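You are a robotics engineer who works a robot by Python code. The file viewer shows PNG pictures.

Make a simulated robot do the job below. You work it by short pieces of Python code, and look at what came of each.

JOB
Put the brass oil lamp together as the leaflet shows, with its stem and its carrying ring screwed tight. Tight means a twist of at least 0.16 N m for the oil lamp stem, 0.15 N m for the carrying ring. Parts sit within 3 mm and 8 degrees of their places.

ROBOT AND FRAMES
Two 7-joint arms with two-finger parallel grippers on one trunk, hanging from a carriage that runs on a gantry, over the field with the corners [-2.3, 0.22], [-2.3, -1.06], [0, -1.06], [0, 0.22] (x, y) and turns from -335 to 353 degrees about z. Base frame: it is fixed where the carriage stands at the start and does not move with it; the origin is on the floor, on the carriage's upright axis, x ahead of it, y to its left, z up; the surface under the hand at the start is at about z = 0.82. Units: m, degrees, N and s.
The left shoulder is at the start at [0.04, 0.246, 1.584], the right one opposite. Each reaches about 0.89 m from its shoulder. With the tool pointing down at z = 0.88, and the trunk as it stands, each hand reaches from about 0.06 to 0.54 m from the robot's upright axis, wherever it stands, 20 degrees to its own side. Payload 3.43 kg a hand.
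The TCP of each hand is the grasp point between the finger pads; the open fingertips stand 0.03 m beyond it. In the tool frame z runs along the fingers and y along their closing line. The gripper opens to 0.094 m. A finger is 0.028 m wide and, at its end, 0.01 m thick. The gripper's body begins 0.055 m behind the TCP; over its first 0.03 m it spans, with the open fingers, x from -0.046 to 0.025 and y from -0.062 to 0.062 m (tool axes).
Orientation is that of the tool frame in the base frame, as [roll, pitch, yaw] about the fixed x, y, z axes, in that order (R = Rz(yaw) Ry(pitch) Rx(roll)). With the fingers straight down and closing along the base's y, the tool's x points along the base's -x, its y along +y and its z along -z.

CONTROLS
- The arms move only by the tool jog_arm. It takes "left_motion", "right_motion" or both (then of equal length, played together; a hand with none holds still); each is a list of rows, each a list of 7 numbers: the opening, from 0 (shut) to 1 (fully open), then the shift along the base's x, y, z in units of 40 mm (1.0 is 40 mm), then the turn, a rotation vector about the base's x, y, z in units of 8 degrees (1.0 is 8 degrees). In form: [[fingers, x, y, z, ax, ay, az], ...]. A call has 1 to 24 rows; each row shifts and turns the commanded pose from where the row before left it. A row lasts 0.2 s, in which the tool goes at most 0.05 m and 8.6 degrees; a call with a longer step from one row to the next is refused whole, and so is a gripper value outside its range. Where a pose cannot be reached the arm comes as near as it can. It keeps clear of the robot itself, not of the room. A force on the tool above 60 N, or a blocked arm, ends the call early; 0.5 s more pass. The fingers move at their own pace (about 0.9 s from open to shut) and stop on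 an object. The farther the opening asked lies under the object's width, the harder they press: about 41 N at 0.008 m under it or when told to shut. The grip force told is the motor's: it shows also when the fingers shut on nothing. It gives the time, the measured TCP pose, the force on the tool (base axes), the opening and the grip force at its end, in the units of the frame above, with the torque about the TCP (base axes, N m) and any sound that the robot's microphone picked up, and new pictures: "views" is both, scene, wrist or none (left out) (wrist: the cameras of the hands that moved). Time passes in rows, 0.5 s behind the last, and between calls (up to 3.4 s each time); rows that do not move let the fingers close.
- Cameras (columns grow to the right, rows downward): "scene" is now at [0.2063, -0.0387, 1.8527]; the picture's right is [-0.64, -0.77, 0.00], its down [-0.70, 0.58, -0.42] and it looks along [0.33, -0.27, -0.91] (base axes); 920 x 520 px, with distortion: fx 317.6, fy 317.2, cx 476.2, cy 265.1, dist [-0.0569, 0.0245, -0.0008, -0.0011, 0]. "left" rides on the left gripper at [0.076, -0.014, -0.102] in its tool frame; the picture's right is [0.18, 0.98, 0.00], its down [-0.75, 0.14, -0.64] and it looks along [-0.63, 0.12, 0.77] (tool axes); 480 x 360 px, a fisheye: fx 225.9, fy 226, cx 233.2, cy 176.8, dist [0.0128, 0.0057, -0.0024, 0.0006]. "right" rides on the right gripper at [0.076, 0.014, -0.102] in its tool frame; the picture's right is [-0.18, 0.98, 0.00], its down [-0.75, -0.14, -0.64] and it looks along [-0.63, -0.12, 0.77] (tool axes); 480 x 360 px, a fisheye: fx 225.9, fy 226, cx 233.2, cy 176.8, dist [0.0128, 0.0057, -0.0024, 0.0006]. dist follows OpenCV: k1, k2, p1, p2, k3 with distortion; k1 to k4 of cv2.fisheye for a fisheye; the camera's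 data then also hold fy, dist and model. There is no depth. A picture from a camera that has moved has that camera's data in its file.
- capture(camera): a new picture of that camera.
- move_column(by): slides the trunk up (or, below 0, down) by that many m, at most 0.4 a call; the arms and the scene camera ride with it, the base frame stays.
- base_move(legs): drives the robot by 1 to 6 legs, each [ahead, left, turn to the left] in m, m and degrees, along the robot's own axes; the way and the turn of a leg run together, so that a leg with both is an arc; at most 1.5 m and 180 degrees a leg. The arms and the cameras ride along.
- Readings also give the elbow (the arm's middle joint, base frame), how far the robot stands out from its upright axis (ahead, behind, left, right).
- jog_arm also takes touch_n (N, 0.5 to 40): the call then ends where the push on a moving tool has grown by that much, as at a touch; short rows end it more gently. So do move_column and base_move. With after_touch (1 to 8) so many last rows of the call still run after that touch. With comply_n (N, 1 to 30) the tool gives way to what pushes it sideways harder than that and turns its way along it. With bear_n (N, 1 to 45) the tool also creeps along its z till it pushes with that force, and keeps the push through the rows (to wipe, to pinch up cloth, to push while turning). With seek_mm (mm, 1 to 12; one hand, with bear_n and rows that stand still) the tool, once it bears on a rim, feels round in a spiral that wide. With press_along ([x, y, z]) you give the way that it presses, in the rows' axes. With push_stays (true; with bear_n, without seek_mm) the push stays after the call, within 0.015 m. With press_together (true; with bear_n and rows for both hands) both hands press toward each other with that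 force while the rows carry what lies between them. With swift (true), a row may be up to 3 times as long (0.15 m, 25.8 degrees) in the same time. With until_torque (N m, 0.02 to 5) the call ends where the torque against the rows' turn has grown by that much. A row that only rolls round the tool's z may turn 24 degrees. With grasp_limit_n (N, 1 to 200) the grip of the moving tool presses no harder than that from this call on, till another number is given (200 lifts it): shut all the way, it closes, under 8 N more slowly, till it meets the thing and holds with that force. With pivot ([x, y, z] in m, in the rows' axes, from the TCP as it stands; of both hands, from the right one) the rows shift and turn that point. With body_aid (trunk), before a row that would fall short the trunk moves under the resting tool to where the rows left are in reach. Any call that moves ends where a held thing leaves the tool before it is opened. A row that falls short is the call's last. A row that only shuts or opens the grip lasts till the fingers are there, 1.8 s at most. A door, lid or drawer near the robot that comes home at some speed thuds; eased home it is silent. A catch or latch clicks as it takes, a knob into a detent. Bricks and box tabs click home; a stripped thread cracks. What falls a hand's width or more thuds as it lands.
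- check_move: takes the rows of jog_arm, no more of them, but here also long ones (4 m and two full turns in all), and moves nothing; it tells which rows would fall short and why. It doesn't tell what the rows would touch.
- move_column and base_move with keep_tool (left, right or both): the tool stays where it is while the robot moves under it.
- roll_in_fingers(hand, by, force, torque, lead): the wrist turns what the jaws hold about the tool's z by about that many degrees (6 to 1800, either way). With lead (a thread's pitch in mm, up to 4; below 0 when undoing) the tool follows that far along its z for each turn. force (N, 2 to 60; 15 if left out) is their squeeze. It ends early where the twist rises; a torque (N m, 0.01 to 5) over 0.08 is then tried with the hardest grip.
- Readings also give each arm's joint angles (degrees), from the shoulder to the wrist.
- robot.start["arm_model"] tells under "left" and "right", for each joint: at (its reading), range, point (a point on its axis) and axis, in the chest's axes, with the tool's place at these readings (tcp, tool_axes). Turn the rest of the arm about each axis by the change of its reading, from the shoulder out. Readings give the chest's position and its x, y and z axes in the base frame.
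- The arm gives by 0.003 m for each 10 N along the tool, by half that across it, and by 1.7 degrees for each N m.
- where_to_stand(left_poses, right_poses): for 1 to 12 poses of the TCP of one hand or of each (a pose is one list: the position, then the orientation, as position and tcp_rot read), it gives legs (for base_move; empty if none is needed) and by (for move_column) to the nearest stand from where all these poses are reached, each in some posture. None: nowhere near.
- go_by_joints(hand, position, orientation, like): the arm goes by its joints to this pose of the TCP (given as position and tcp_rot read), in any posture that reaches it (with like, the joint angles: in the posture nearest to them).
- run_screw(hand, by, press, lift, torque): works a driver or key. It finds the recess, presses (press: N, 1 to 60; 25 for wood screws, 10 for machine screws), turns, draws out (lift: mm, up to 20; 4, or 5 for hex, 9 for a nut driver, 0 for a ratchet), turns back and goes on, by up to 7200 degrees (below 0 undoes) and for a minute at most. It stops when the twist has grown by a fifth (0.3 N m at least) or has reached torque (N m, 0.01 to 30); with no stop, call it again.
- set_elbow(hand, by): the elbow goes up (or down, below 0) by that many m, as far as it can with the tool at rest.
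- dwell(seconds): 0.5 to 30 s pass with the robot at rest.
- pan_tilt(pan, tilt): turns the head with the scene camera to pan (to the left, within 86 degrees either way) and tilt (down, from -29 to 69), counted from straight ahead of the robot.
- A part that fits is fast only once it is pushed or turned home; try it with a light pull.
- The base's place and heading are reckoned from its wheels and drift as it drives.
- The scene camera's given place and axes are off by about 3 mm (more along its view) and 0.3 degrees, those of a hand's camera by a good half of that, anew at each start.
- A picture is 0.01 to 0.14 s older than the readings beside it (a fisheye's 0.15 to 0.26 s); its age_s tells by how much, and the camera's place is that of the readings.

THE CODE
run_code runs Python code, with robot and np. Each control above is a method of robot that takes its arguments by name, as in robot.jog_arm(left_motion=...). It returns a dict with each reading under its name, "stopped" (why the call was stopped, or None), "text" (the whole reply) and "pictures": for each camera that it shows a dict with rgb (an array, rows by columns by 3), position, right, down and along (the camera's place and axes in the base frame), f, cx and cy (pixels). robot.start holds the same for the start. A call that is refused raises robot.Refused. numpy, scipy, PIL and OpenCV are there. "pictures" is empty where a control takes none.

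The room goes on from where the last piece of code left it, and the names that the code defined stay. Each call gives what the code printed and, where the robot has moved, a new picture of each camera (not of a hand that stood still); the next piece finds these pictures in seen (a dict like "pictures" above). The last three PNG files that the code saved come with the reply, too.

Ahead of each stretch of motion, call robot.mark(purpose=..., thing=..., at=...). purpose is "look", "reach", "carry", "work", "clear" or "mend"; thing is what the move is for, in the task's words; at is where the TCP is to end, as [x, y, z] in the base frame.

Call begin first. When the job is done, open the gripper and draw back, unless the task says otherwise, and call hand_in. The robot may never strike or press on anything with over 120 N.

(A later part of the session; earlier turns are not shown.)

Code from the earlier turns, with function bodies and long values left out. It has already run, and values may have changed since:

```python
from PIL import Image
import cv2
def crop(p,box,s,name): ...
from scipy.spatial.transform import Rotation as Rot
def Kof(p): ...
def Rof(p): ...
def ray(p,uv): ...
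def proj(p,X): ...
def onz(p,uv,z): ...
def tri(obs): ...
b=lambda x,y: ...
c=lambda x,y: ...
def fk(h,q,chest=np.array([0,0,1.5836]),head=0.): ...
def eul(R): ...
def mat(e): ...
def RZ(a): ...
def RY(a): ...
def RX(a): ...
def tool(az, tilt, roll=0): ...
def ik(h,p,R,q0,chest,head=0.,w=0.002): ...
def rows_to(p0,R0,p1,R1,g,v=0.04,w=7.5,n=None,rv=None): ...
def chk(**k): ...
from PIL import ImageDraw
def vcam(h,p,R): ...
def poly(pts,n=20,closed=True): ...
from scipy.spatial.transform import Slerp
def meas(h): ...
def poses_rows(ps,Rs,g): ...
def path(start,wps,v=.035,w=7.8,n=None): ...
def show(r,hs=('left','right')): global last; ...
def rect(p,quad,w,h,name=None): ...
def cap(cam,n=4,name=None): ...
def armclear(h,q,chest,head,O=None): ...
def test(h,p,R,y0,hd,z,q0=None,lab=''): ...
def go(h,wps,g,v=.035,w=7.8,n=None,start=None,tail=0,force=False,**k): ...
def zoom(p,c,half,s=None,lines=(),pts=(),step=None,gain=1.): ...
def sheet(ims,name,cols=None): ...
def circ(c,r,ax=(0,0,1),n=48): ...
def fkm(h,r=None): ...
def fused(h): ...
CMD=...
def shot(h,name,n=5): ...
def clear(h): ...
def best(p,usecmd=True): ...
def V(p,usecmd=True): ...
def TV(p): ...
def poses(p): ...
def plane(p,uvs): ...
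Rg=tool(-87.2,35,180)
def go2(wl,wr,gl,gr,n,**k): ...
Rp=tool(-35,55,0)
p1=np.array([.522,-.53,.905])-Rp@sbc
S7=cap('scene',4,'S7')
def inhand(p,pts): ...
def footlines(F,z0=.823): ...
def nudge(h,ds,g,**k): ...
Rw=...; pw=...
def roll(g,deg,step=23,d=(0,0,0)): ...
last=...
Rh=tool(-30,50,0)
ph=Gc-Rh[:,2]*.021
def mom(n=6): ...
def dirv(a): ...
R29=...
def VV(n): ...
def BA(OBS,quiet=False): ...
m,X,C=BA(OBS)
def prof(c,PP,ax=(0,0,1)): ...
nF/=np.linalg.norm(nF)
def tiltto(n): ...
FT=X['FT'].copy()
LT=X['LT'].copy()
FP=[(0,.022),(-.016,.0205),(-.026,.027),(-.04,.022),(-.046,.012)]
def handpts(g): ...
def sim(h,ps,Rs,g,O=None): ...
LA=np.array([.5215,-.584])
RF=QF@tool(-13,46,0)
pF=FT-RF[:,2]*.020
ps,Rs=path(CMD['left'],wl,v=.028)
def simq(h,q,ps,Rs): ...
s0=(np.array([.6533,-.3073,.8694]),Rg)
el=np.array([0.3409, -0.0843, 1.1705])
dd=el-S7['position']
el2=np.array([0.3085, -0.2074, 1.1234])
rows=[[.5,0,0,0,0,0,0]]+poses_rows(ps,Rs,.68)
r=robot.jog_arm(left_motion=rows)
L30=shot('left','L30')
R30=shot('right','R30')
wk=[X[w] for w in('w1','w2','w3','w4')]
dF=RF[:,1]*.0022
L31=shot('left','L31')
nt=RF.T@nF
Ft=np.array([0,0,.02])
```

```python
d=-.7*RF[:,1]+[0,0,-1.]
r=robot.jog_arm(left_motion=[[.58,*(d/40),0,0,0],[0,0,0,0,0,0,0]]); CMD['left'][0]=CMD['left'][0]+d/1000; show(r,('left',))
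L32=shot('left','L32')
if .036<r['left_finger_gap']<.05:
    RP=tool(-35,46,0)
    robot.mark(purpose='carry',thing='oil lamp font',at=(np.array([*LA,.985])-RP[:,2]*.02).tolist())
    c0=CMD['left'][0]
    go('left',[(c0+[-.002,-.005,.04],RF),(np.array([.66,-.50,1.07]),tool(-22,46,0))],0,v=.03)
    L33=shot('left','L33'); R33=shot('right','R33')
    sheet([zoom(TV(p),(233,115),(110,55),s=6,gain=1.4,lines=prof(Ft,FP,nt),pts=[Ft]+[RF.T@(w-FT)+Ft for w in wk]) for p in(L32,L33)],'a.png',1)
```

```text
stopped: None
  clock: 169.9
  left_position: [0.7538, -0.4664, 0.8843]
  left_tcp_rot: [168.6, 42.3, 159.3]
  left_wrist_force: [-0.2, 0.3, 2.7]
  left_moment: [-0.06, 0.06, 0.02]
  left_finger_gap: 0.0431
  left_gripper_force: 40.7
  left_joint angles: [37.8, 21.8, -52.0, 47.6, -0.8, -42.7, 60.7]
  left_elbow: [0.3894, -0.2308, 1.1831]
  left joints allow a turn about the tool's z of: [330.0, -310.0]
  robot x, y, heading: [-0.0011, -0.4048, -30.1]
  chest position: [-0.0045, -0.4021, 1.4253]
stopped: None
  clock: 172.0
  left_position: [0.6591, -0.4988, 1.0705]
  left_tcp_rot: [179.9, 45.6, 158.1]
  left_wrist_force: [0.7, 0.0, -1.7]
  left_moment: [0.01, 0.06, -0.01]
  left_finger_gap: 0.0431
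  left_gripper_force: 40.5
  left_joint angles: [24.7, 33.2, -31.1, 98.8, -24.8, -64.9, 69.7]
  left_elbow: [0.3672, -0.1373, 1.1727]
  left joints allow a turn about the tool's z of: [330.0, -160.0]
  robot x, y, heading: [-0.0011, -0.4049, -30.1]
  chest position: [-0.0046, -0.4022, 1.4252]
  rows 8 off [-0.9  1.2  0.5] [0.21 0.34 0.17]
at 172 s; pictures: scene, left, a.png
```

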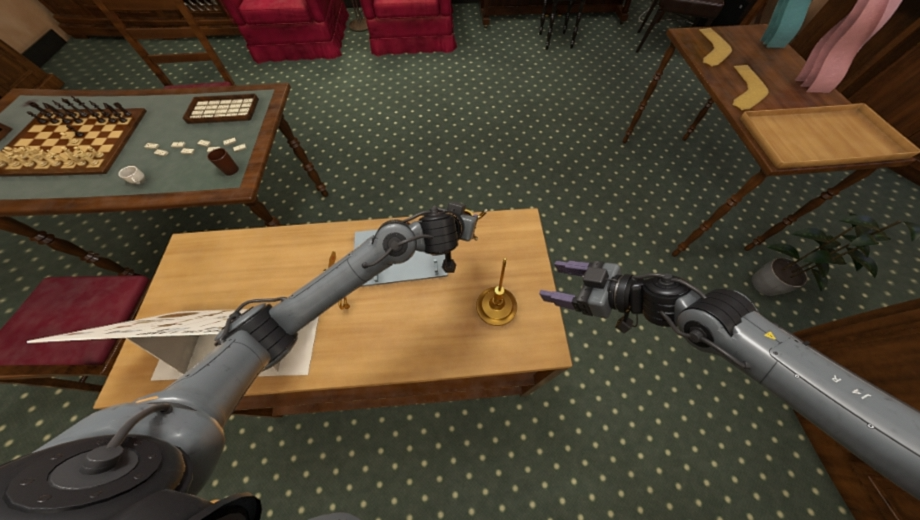

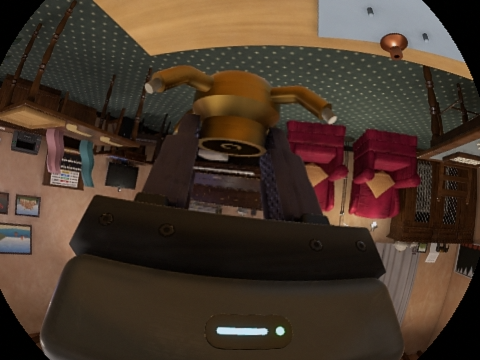

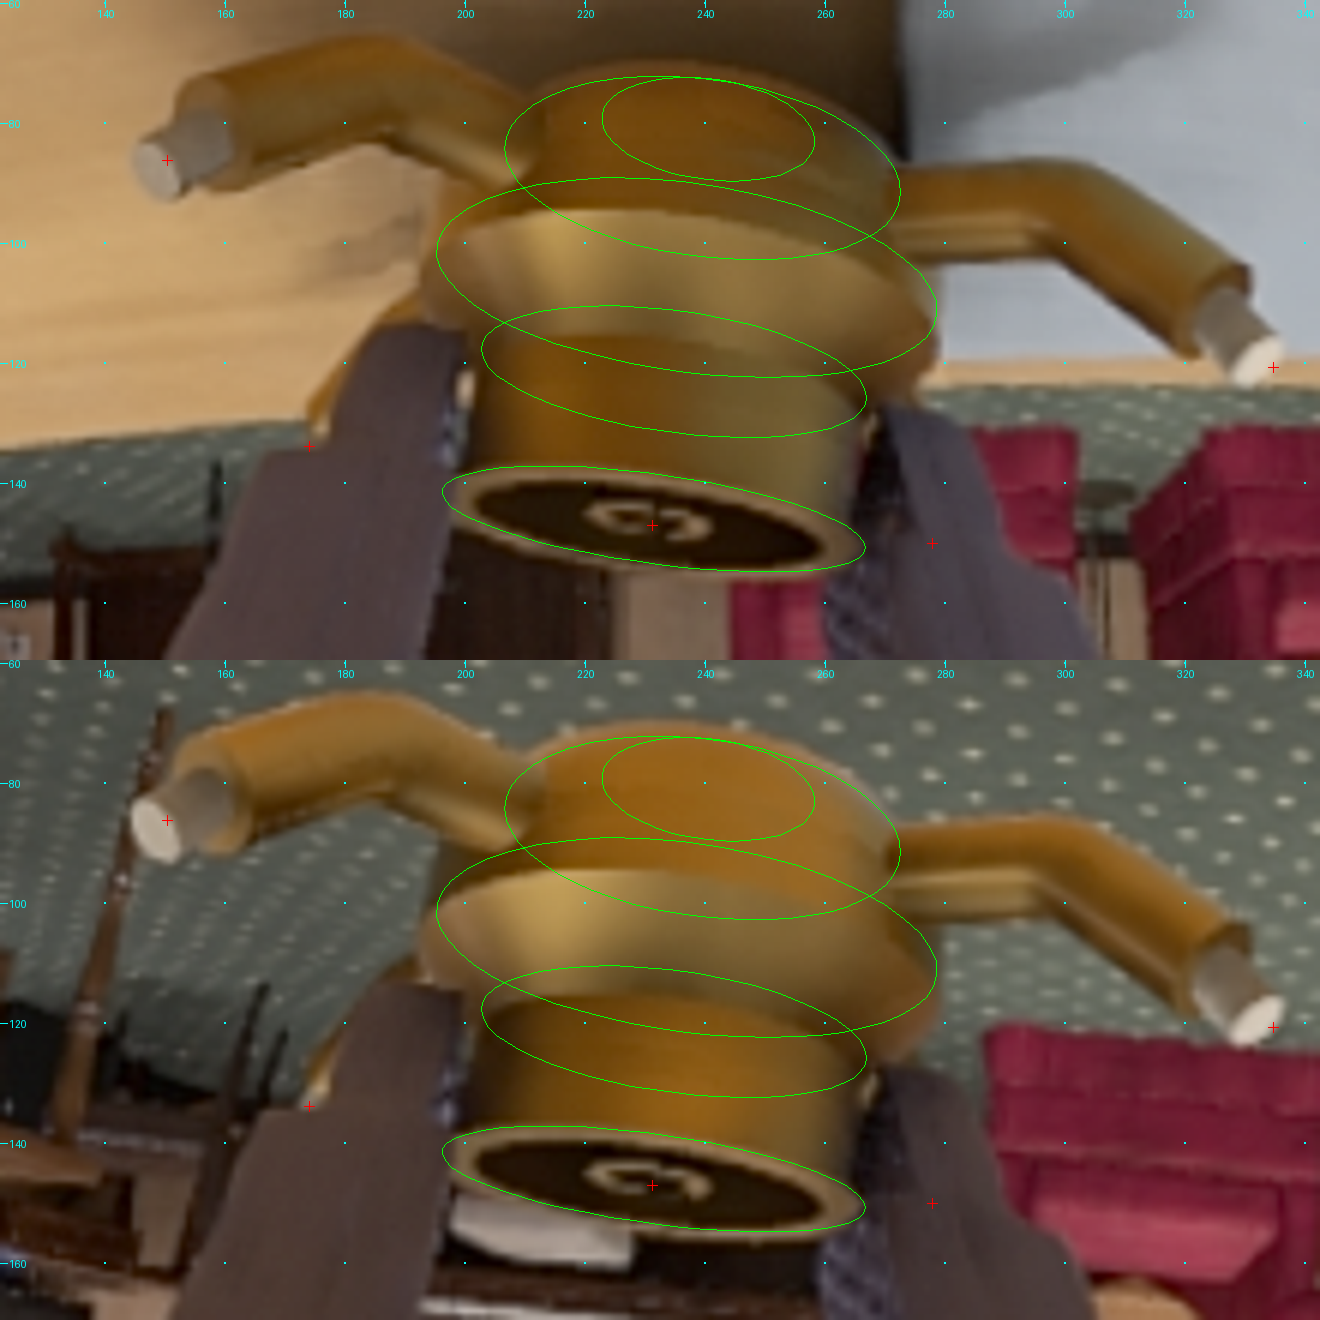

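```python
LA=np.array([.520,-.584]); ZT=1.106
tgt=np.array([*LA,1.174])-RP[:,2]*.02
go('left',[(np.array([.575,-.545,1.175]),tool(-30,46,0)),(tgt,RP)],0,v=.028,tail=1)
L34=shot('left','L34'); R34=shot('right','R34'); poses(L34)
def lampaxis(z0=.95,z1=1.2): return [poly(np.array([[*LA,z0],[*LA,z1]]),20,False)]
t,T=best(L34); top=t+T@Ft; n_=T@nt; print(top,n_)
sheet([zoom(V(p),proj(V(p),[*LA,1.13]),hf,gain=1.4,lines=lampaxis()+prof(top,FP[::2],n_),pts=[[*LA,ZT]]+[t+T@(RF.T@(w-FT)+Ft) for w in wk]) for p,hf in((L34,66),(R34,55))],'a.png')
```

```text
stopped: None
  clock: 174.2
  left_position: [0.5093, -0.5766, 1.1892]
  left_tcp_rot: [179.9, 45.8, 145.2]
  left_wrist_force: [0.3, 0.2, -2.4]
  left_moment: [0.04, 0.06, 0.03]
  left_finger_gap: 0.0431
  left_gripper_force: 40.5
  left_joint angles: [16.9, 1.0, -12.1, 120.3, -55.7, -92.2, 63.6]
  left_elbow: [0.2633, -0.2737, 1.1111]
  left joints allow a turn about the tool's z of: [250.0, -190.0]
  robot x, y, heading: [-0.0011, -0.4049, -30.1]
  chest position: [-0.0047, -0.4021, 1.4249]
  rows 9 off [ 1.1 -0.9  1.3] [0.17 0.12 0.27]
{'tcp': array([ 0.5093, -0.5766,  1.1892]), 'fk': array([ 0.5076, -0.5754,  1.1879]), 'cmd': array([ 0.5082, -0.5757,  1.1879])} cam [ 0.5092 -0.578   1.1888]
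[ 0.5204 -0.5847  1.1745] [ 0.0017 -0.0017  1.    ]
at 174 s; pictures: scene, left, a.png
```

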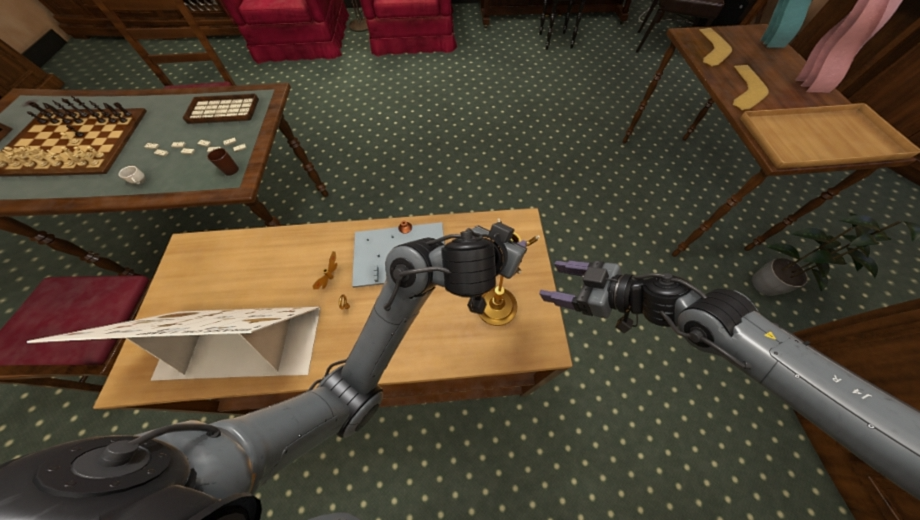

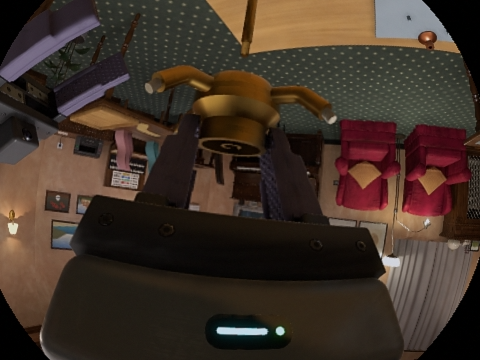

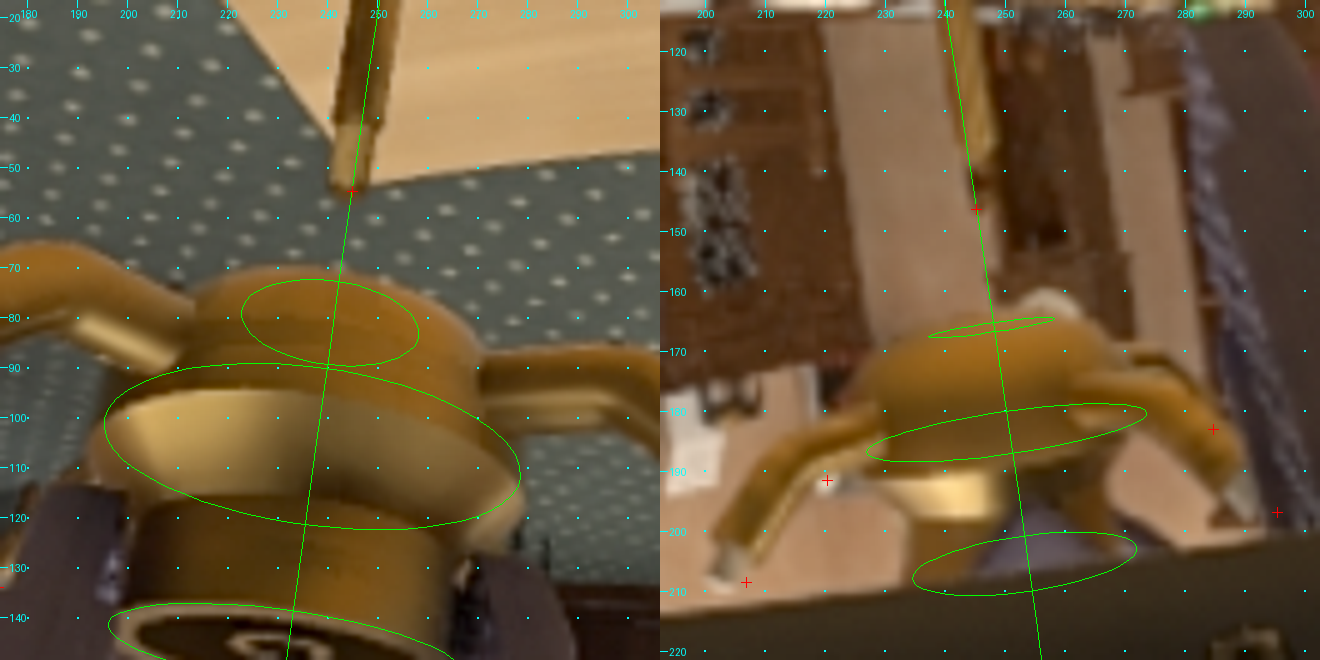

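```python
def side(p,c,w=.08,h=.05,s=8000,lines=(),gain=1.5,grid=.01):
    # upright view on the vertical plane through c that faces the camera; x to the viewer's right
    c=np.array(c,float); a=c-p['position']; a[2]=0; a/=np.linalg.norm(a); e=np.array([a[1],-a[0],0])
    W,H=int(2*w*s),int(2*h*s)
    u,v=np.meshgrid((np.arange(W)-W/2)/s,(H/2-np.arange(H))/s)
    m=proj(p,c+u[...,None]*e+v[...,None]*np.array([0,0,1.])).astype(np.float32)
    im=cv2.remap(p['rgb'],m[...,0],m[...,1],cv2.INTER_CUBIC); im=Image.fromarray((255*(im/255.)**(1/gain)).astype(np.uint8)); d=ImageDraw.Draw(im)
    for i in range(-int(w/grid),int(w/grid)+1):
        x=W/2+i*grid*s; d.text((x-6,2),'%d'%round(i*grid*1000),fill='cyan')
        for j in range(-int(h/grid),int(h/grid)+1):
            y=H/2-j*grid*s; d.rectangle([x-1,y-1,x,y],fill='cyan')
            if i==0: d.text((2,y-5),'%.3f'%(c[2]+j*grid),fill='cyan')
    for y in range(0,H,8): d.line([(W/2,y),(W/2,y+3)],fill=(0,255,0))
    print('view right =',e.round(3),'px per mm',s/1000,'centre px',W/2)
    return im
R34=shot('right','R34',10)
side(V(R34),[*LA,1.135]).save('a.png'); side(V(L34),[*LA,1.135]).save('b.png')
```

```text
view right = [ 0.79  -0.613  0.   ] px per mm 8.0 centre px 640.0
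view right = [-0.489 -0.872  0.   ] px per mm 8.0 centre px 640.0
at 174 s; pictures: a.png, b.png
```

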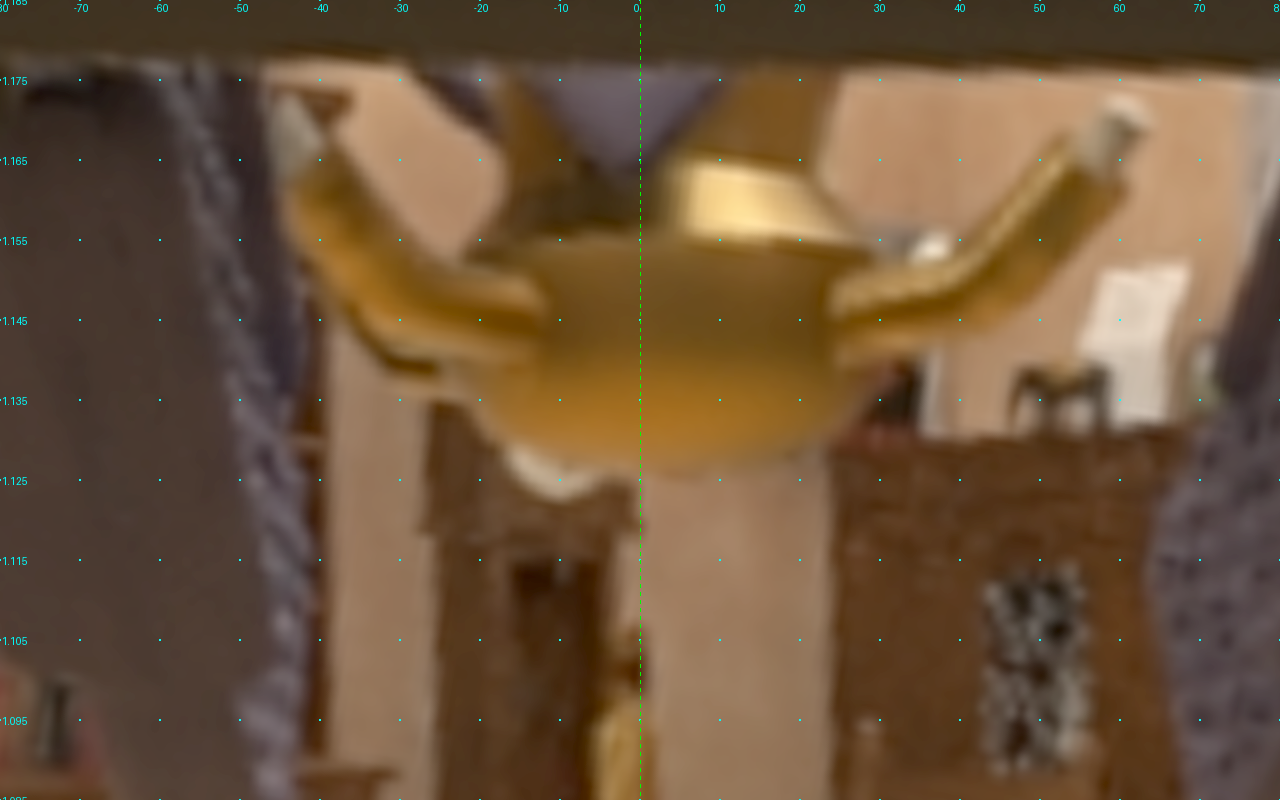

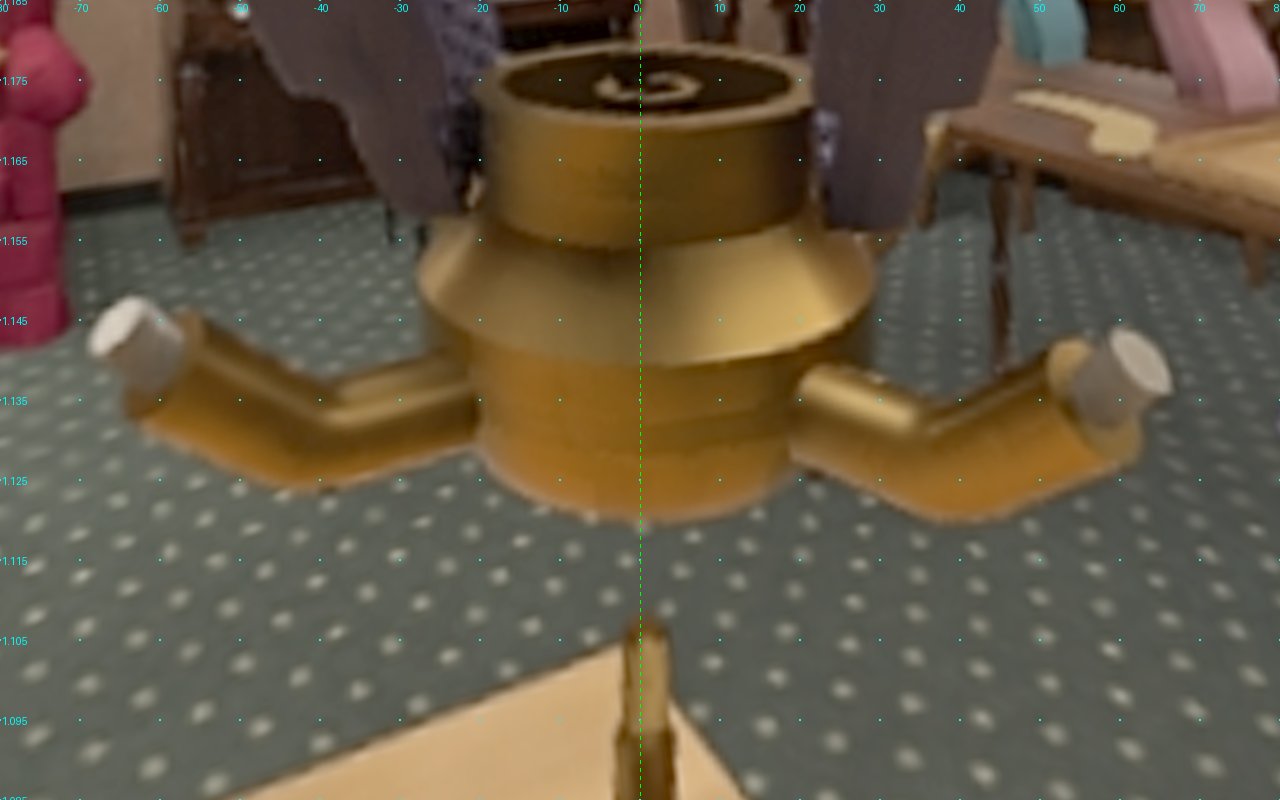

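```python
nudge('left',[[-1.7,1.0,-8.5],[-1.7,1.0,-8.5],[0,0,0]],0)
L35=shot('left','L35'); R35=shot('right','R35',8)
sheet([side(V(p),[*LA,1.125],w=.04,h=.045) for p in(R35,L35)],'a.png')
```

```text
stopped: None
  clock: 175.3
  left_position: [0.5058, -0.5744, 1.1709]
  left_tcp_rot: [179.9, 45.8, 145.2]
  left_wrist_force: [0.3, 0.1, -1.7]
  left_moment: [0.03, 0.05, 0.0]
  left_finger_gap: 0.043
  left_gripper_force: 40.6
  left_joint angles: [16.6, 6.2, -15.8, 120.1, -54.9, -89.2, 68.5]
  left_elbow: [0.2772, -0.2475, 1.1106]
  left joints allow a turn about the tool's z of: [260.0, -190.0]
  robot x, y, heading: [-0.0011, -0.4049, -30.1]
  chest position: [-0.0046, -0.402, 1.4249]
view right = [ 0.79  -0.613  0.   ] px per mm 8.0 centre px 320.0
view right = [-0.49  -0.872  0.   ] px per mm 8.0 centre px 320.0
at 175 s; pictures: scene, left, a.png
```

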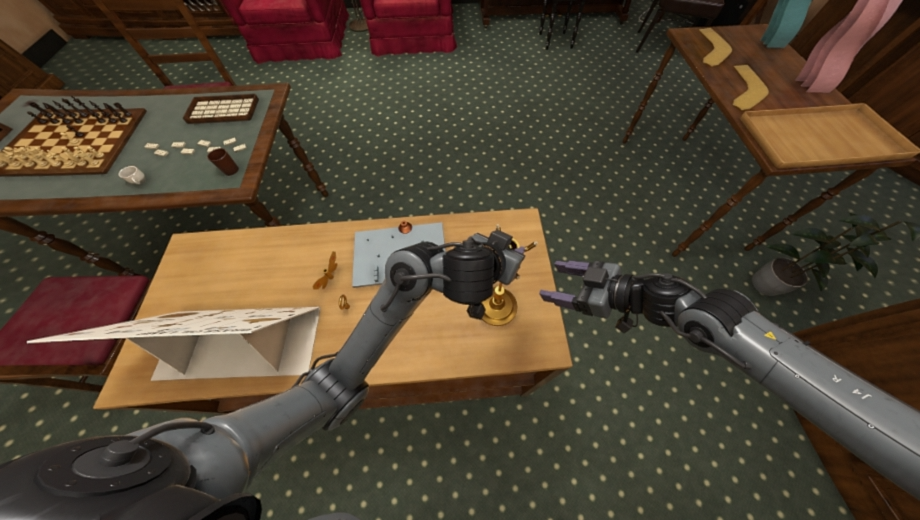

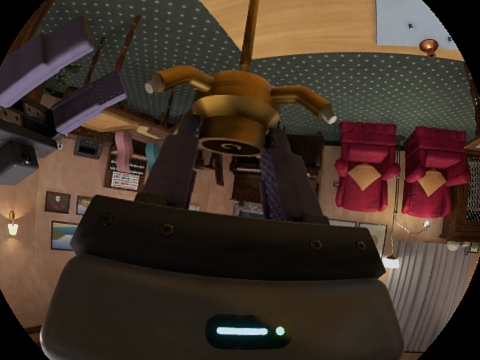

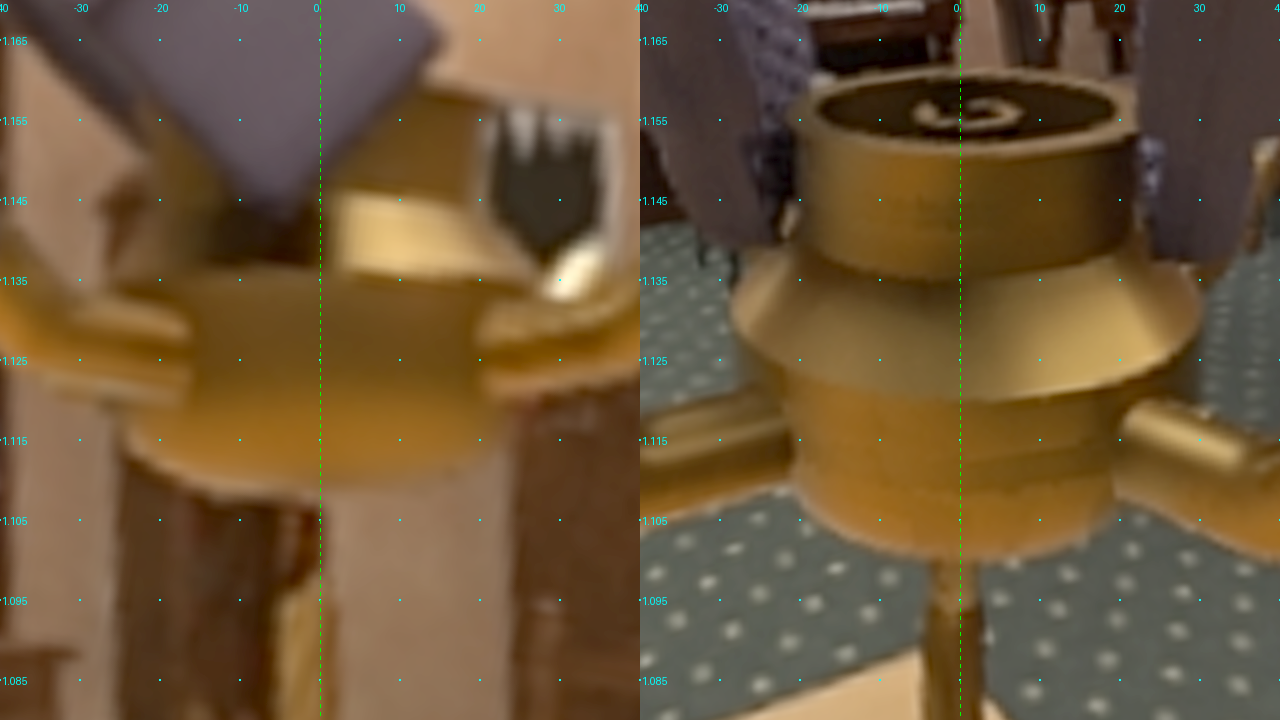

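```python
nudge('left',[[.3,1.7,0],[0,0,-.5]]+[[0,0,-2]]*12,0,touch_n=4)
L36=shot('left','L36'); R36=shot('right','R36',8)
sheet([side(V(p),[*LA,1.105],w=.04,h=.045) for p in(R36,L36)],'a.png')
```

```text
stopped: None
  clock: 178.5
  left_position: [0.5053, -0.5738, 1.1457]
  left_tcp_rot: [180.0, 45.8, 145.2]
  left_wrist_force: [0.2, -0.8, -2.1]
  left_moment: [0.08, 0.01, 0.0]
  left_finger_gap: 0.043
  left_gripper_force: 40.4
  left_joint angles: [18.1, 14.9, -22.8, 118.9, -51.8, -84.1, 75.6]
  left_elbow: [0.306, -0.2118, 1.1196]
  left joints allow a turn about the tool's z of: [280.0, -210.0]
  robot x, y, heading: [-0.0011, -0.4049, -30.1]
  chest position: [-0.0047, -0.4021, 1.4249]
view right = [ 0.79  -0.613  0.   ] px per mm 8.0 centre px 320.0
view right = [-0.498 -0.867  0.   ] px per mm 8.0 centre px 320.0
at 179 s; pictures: scene, left, a.png
```

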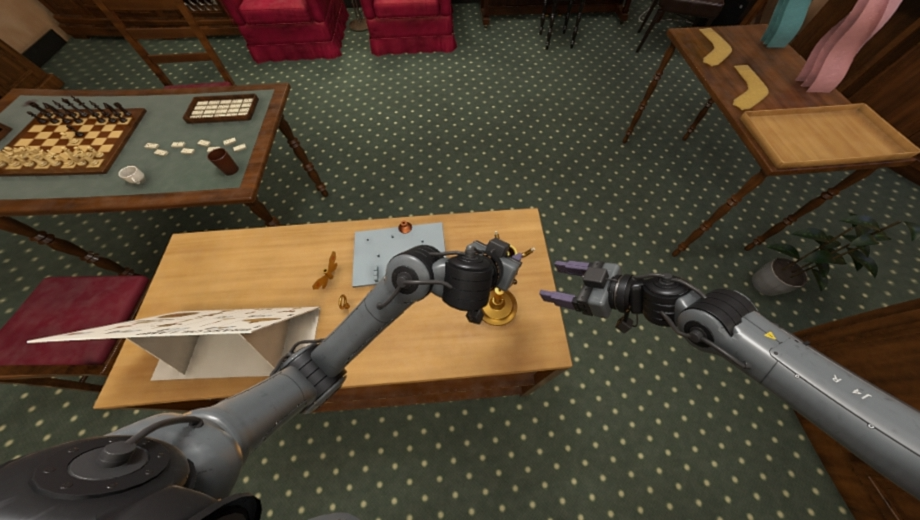

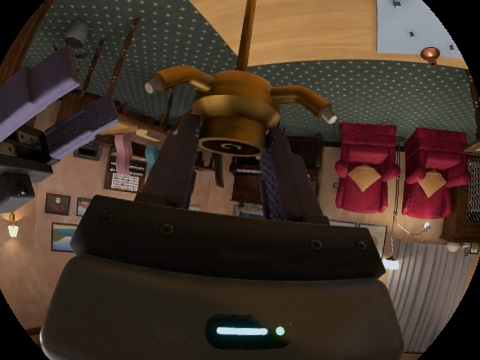

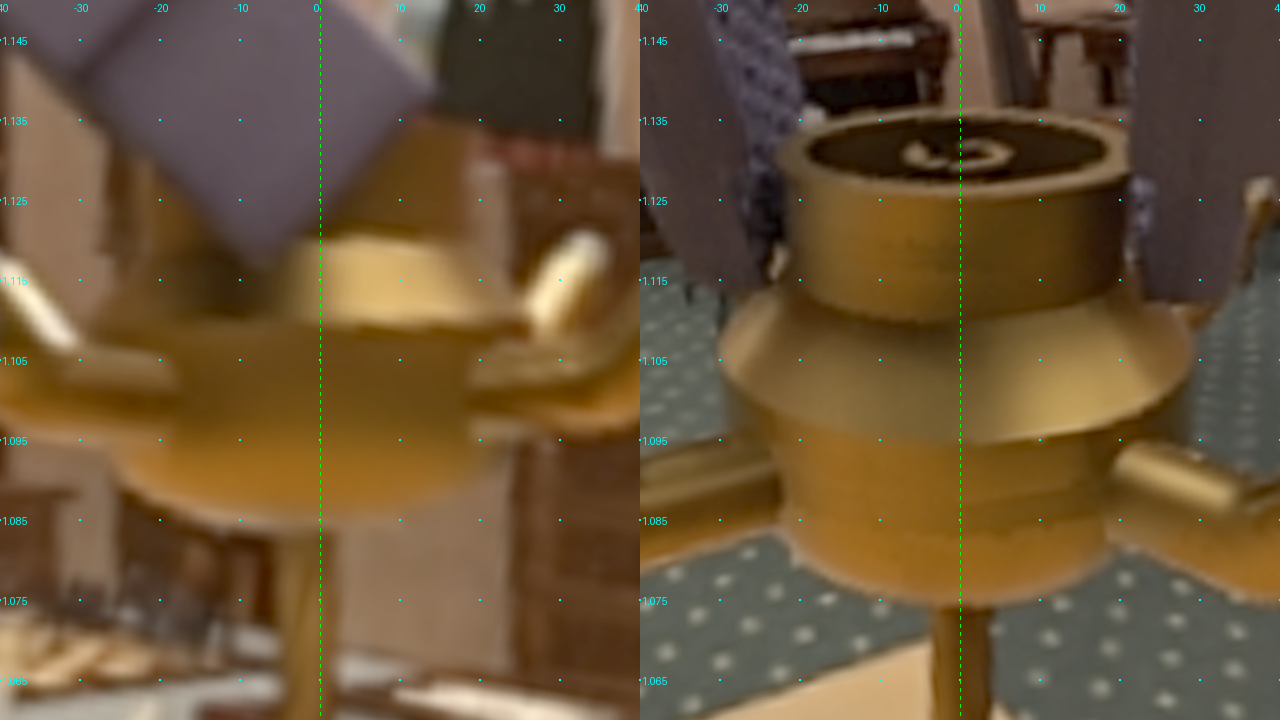

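```python
ds=[[.02,-.03,-10]]*14+[[0,0,-1.5]]*9
chk(left_motion=[[0,*(np.array(d)/40),0,0,0] for d in ds])
nudge('left',ds,0,touch_n=7)
L37=shot('left','L37'); R37=shot('right','R37',8)
sheet([side(V(p),[*LA,.96],w=.08,h=.09,s=4000) for p in(R37,L37)],'a.png')
```

```text
every row is in reach
stopped: stopped in row 20 (left hand): the force on the tool changed by as much as was asked; the commanded pose now lies on the row's line, as far along as the tool got
  clock: 185.8
  left_position: [0.5044, -0.5722, 1.0024]
  left_tcp_rot: [179.9, 45.8, 144.8]
  left_wrist_force: [-0.5, 0.7, 0.7]
  left_moment: [0.01, 0.04, 0.04]
  left_finger_gap: 0.0427
  left_gripper_force: 40.5
  left_joint angles: [38.7, 38.5, -74.9, 106.0, -7.1, -63.5, 81.2]
  left_elbow: [0.4097, -0.1413, 1.2086]
  left joints allow a turn about the tool's z of: [340.0, -190.0]
  robot x, y, heading: [-0.0011, -0.4049, -30.1]
  chest position: [-0.0045, -0.4021, 1.4249]
  stopped in row 20 (left hand): the force on the tool changed by as much as was asked; the commanded pose now lies on the row's line, as far along as the tool got
view right = [ 0.791 -0.612  0.   ] px per mm 4.0 centre px 320.0
view right = [-0.504 -0.864  0.   ] px per mm 4.0 centre px 320.0
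at 186 s; pictures: scene, left, a.png
```

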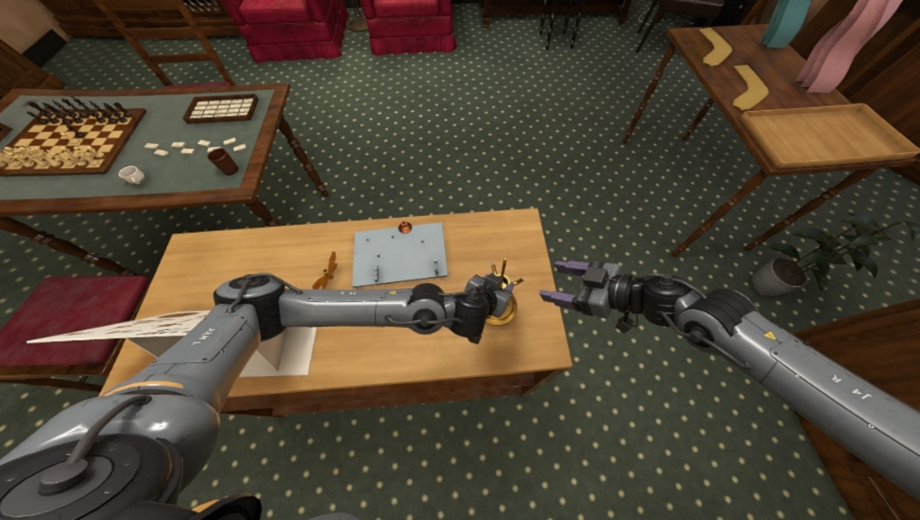

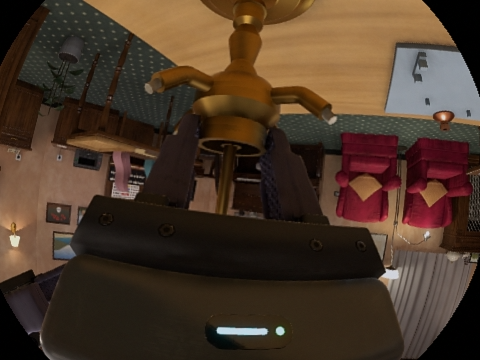

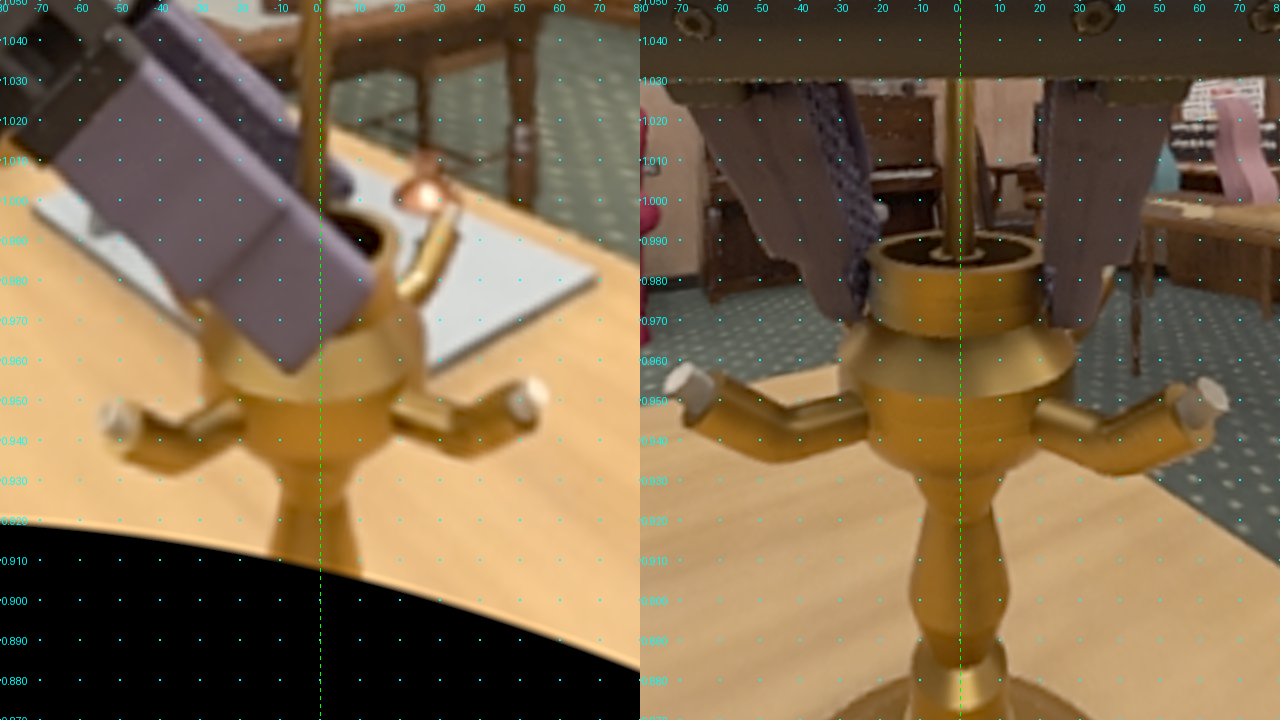

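```python
def lampobs(top=1.107,bf=None):
    O=[np.linspace([*LA,.86],[*LA,top],40),circ([*LA,.987],.022),circ([*LA,.961],.028)]
    for a in(10,100,190,280): O.append(np.linspace(np.array([*LA,.955])+.03*dirv(a),np.array([*LA,.976])+.064*dirv(a),6))
    if bf is not None:
        for z in np.linspace(1.02,1.085,7): O.append(np.linspace(np.array([*LA,z])-.066*dirv(bf),np.array([*LA,z])+.066*dirv(bf),20))
    return np.concatenate(O)
RL=tool(-18,46,0); Lt=np.array([.0036,0,.0199]); pL=LT-RL@Lt
c0=CMD['left'][0]
wl=[(c0-RP[:,2]*.075,RP),(np.array([.55,-.455,1.04]),tool(-32,46,0)),(pL-RL[:,2]*.05+[0,0,.012],RL)]
ps,Rs=path(CMD['left'],wl,v=.03); sim('left',ps,Rs,.058,lampobs())
g=[.62]*5+[.4]*(len(ps)-6)
rows=[[.62,0,0,0,0,0,0]]+poses_rows(ps,Rs,g)
chk(left_motion=rows+rows_to(ps[-1],RL,pL,RL,.4))
```

```text
[ 0.504 -0.572  1.002] [ 39.  39. -75. 106.  -6. -63.  81.] 0.0 leaf 0.144 hand-obst 0.007 arm-obst 0.07 low 0.972
[ 0.478 -0.562  1.031] [ 37.  40. -73. 114.  -9. -69.  82.] 0.0 leaf 0.137 hand-obst 0.024 arm-obst 0.098 low 1.0
[ 0.463 -0.549  1.051] [ 34.  42. -69. 119. -12. -72.  83.] 0.0 leaf 0.129 hand-obst 0.043 arm-obst 0.117 low 1.02
[ 0.462 -0.534  1.054] [ 33.  44. -69. 122. -12. -72.  83.] 0.0 leaf 0.128 hand-obst 0.05 arm-obst 0.127 low 1.023
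[ 0.476 -0.515  1.052] [ 32.  48. -66. 122. -13. -70.  84.] 0.0 leaf 0.131 hand-obst 0.044 arm-obst 0.129 low 1.021
[ 0.501 -0.494  1.049] [ 31.  51. -63. 121. -16. -66.  86.] 0.0 leaf 0.14 hand-obst 0.043 arm-obst 0.133 low 1.018
[ 0.528 -0.472  1.044] [ 30.  55. -61. 119. -17. -61.  88.] 0.0 leaf 0.149 hand-obst 0.04 arm-obst 0.141 low 1.013
[ 0.553 -0.453  1.039] [ 30.  57. -60. 117. -18. -57.  88.] 0.0 leaf 0.155 hand-obst 0.055 arm-obst 0.147 low 1.009
[ 0.574 -0.435  1.034] [ 30.  59. -60. 115. -17. -54.  89.] 0.0 leaf 0.158 hand-obst 0.076 arm-obst 0.155 low 1.003
[ 0.595 -0.418  1.026] [ 30.  60. -59. 112. -17. -50.  89.] 0.0 leaf 0.159 hand-obst 0.095 arm-obst 0.167 low 0.995
[ 0.617 -0.402  1.017] [ 30.  61. -59. 109. -16. -47.  88.] 0.0 leaf 0.158 hand-obst 0.114 arm-obst 0.18 low 0.987
[ 0.638 -0.385  1.007] [ 29.  62. -59. 105. -15. -44.  88.] 0.0 leaf 0.155 hand-obst 0.128 arm-obst 0.196 low 0.976
[ 0.66  -0.369  0.996] [ 30.  61. -59. 100. -14. -41.  87.] 0.0 leaf 0.151 hand-obst 0.146 arm-obst 0.214 low 0.965
[ 0.681 -0.354  0.983] [ 30.  61. -59.  96. -13. -38.  87.] 0.0 leaf 0.147 hand-obst 0.166 arm-obst 0.232 low 0.952
[ 0.703 -0.339  0.969] [ 30.  59. -59.  90. -12. -35.  86.] 0.0 leaf 0.142 hand-obst 0.186 arm-obst 0.252 low 0.938
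[ 0.725 -0.325  0.954] [ 31.  58. -59.  84. -11. -32.  85.] 0.0 leaf 0.137 hand-obst 0.204 arm-obst 0.271 low 0.923
[ 0.747 -0.312  0.938] [ 32.  55. -59.  76. -11. -28.  84.] 0.0 leaf 0.133 hand-obst 0.225 arm-obst 0.288 low 0.907
[ 0.77  -0.3    0.921] [ 33.  52. -60.  68. -10. -24.  82.] 0.0 leaf 0.13 hand-obst 0.246 arm-obst 0.303 low 0.89
every row is in reach
at 186 s; pictures: scene
```

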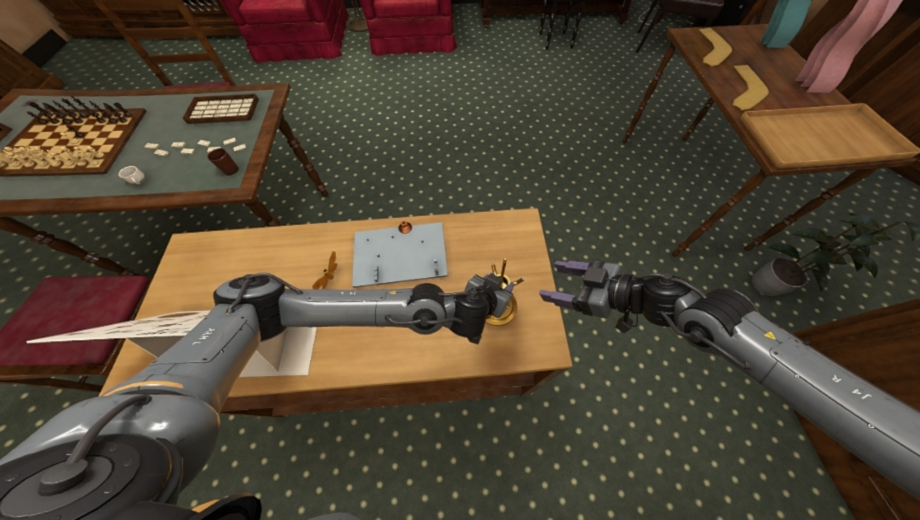

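```python
robot.mark(purpose='reach',thing='oil lamp lid',at=pL.tolist())
r=robot.jog_arm(left_motion=rows); show(r,('left',)); CMD['left']=[ps[-1],Rs[-1]]; print(clear('left'))
L38=shot('left','L38'); R38=shot('right','R38'); poses(L38)
LP=[(0,.0097),(-.010,.0097),(-.015,.008),(-.029,.022)]
sheet([zoom(V(L38),proj(V(L38),LT-[0,0,.012]),41,gain=1.3,lines=prof(LT,LP),pts=[LT]),side(V(R38),[*LA,.99],w=.08,h=.08,s=4000)],'a.png')
```

```text
stopped: None
  clock: 190.1
  left_position: [0.7709, -0.3006, 0.9203]
  left_tcp_rot: [-179.8, 46.0, 161.9]
  left_wrist_force: [0.6, 0.5, 0.0]
  left_moment: [-0.01, -0.02, -0.01]
  left_finger_gap: 0.0382
  left_gripper_force: 0.1
  left_joint angles: [31.8, 51.2, -56.8, 67.8, -10.5, -24.1, 80.5]
  left_elbow: [0.3991, -0.064, 1.2378]
  left joints allow a turn about the tool's z of: [300.0, -320.0]
  robot x, y, heading: [-0.0011, -0.4049, -30.1]
  chest position: [-0.0037, -0.4031, 1.4254]
0.127
{'tcp': array([ 0.7709, -0.3006,  0.9203]), 'fk': array([ 0.7705, -0.3006,  0.9199]), 'cmd': array([ 0.7696, -0.2997,  0.9206])} cam [ 0.7699 -0.3015  0.919 ]
view right = [ 0.791 -0.612  0.   ] px per mm 4.0 centre px 320.0
at 190 s; pictures: scene, left, a.png
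```

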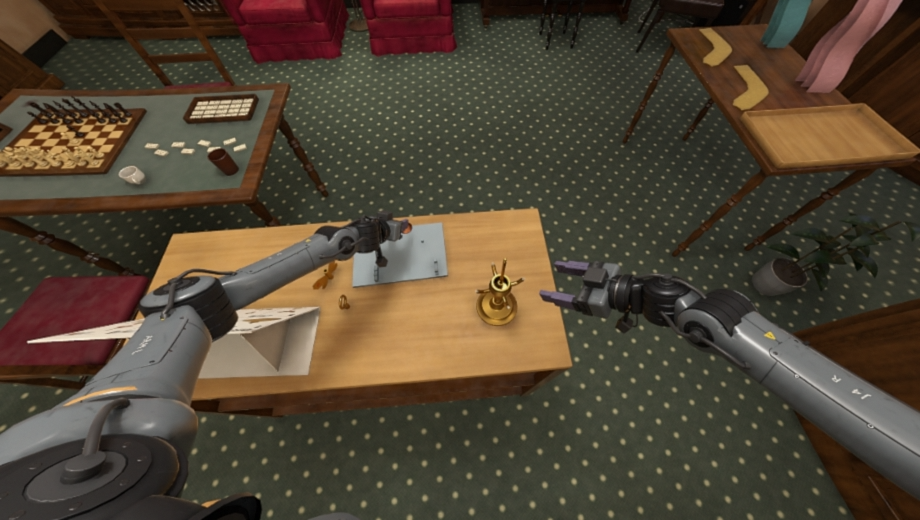

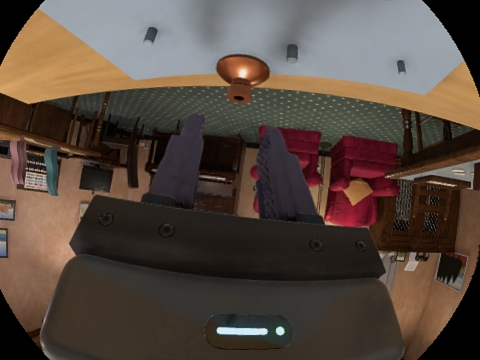

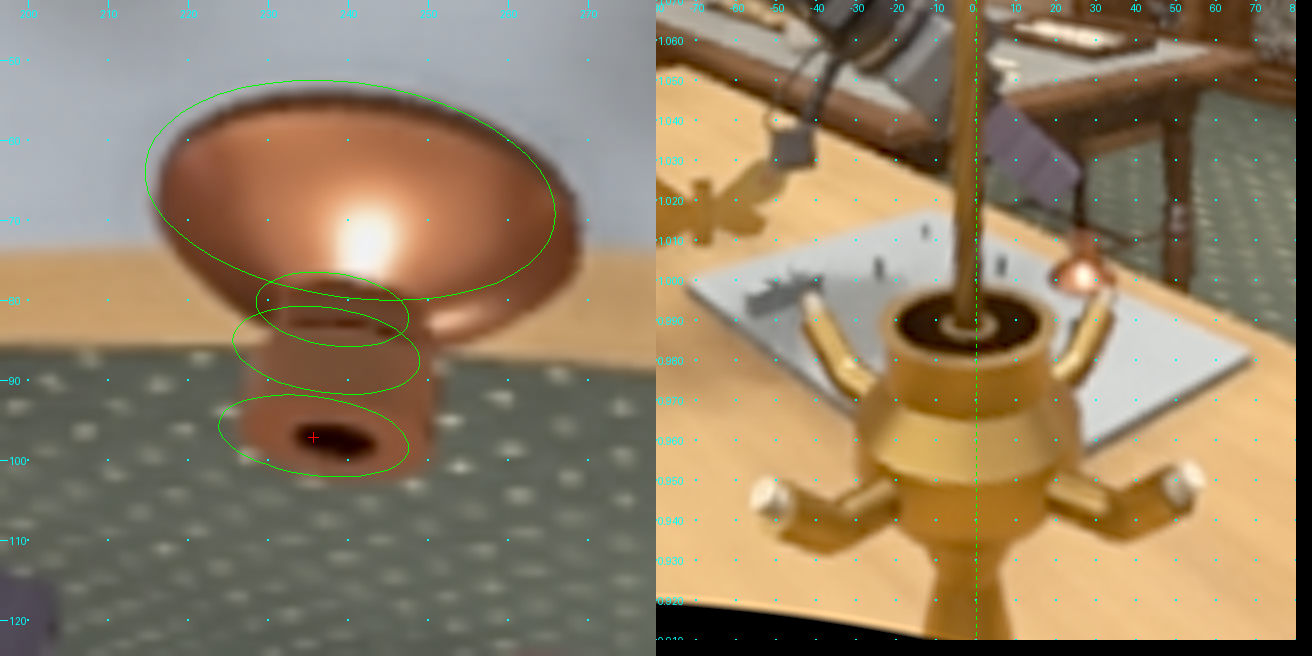

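```python
go('left',[(pL+RL[:,1]*.002+[0,0,.002],RL)],.35,v=.018,tail=1)
L39=shot('left','L39'); R39=shot('right','R39'); poses(L39)
LP=[(0,.01),(-.009,.01),(-.027,.0225)]
Lt=Lt-nt*.002
sheet([zoom(TV(L39),(235,125),55,gain=1.4,lines=prof(Lt,LP,nt),pts=[Lt]),side(V(R39),LT,w=.04,h=.04)],'a.png')
```

```text
stopped: None
  clock: 191.4
  left_position: [0.8061, -0.3107, 0.8763]
  left_tcp_rot: [-179.9, 46.0, 162.3]
  left_wrist_force: [1.2, -1.4, 0.4]
  left_moment: [0.02, 0.02, -0.02]
  left_finger_gap: 0.033
  left_gripper_force: 0.2
  left_joint angles: [38.1, 39.3, -60.4, 44.5, -8.4, -14.1, 76.5]
  left_elbow: [0.4163, -0.1346, 1.2156]
  left joints allow a turn about the tool's z of: [310.0, -320.0]
  robot x, y, heading: [-0.0011, -0.4048, -30.1]
  chest position: [-0.0036, -0.4031, 1.4256]
  rows 5 off [ 1.7 -1.8  0.5] [-0.07  0.02  0.23]
{'tcp': array([ 0.8061, -0.3107,  0.8763]), 'fk': array([ 0.8054, -0.3103,  0.8747]), 'cmd': array([ 0.8044, -0.3089,  0.8758])} cam [ 0.8063 -0.3106  0.8766]
view right = [ 0.723 -0.691  0.   ] px per mm 8.0 centre px 320.0
at 191 s; pictures: scene, left, a.png
```

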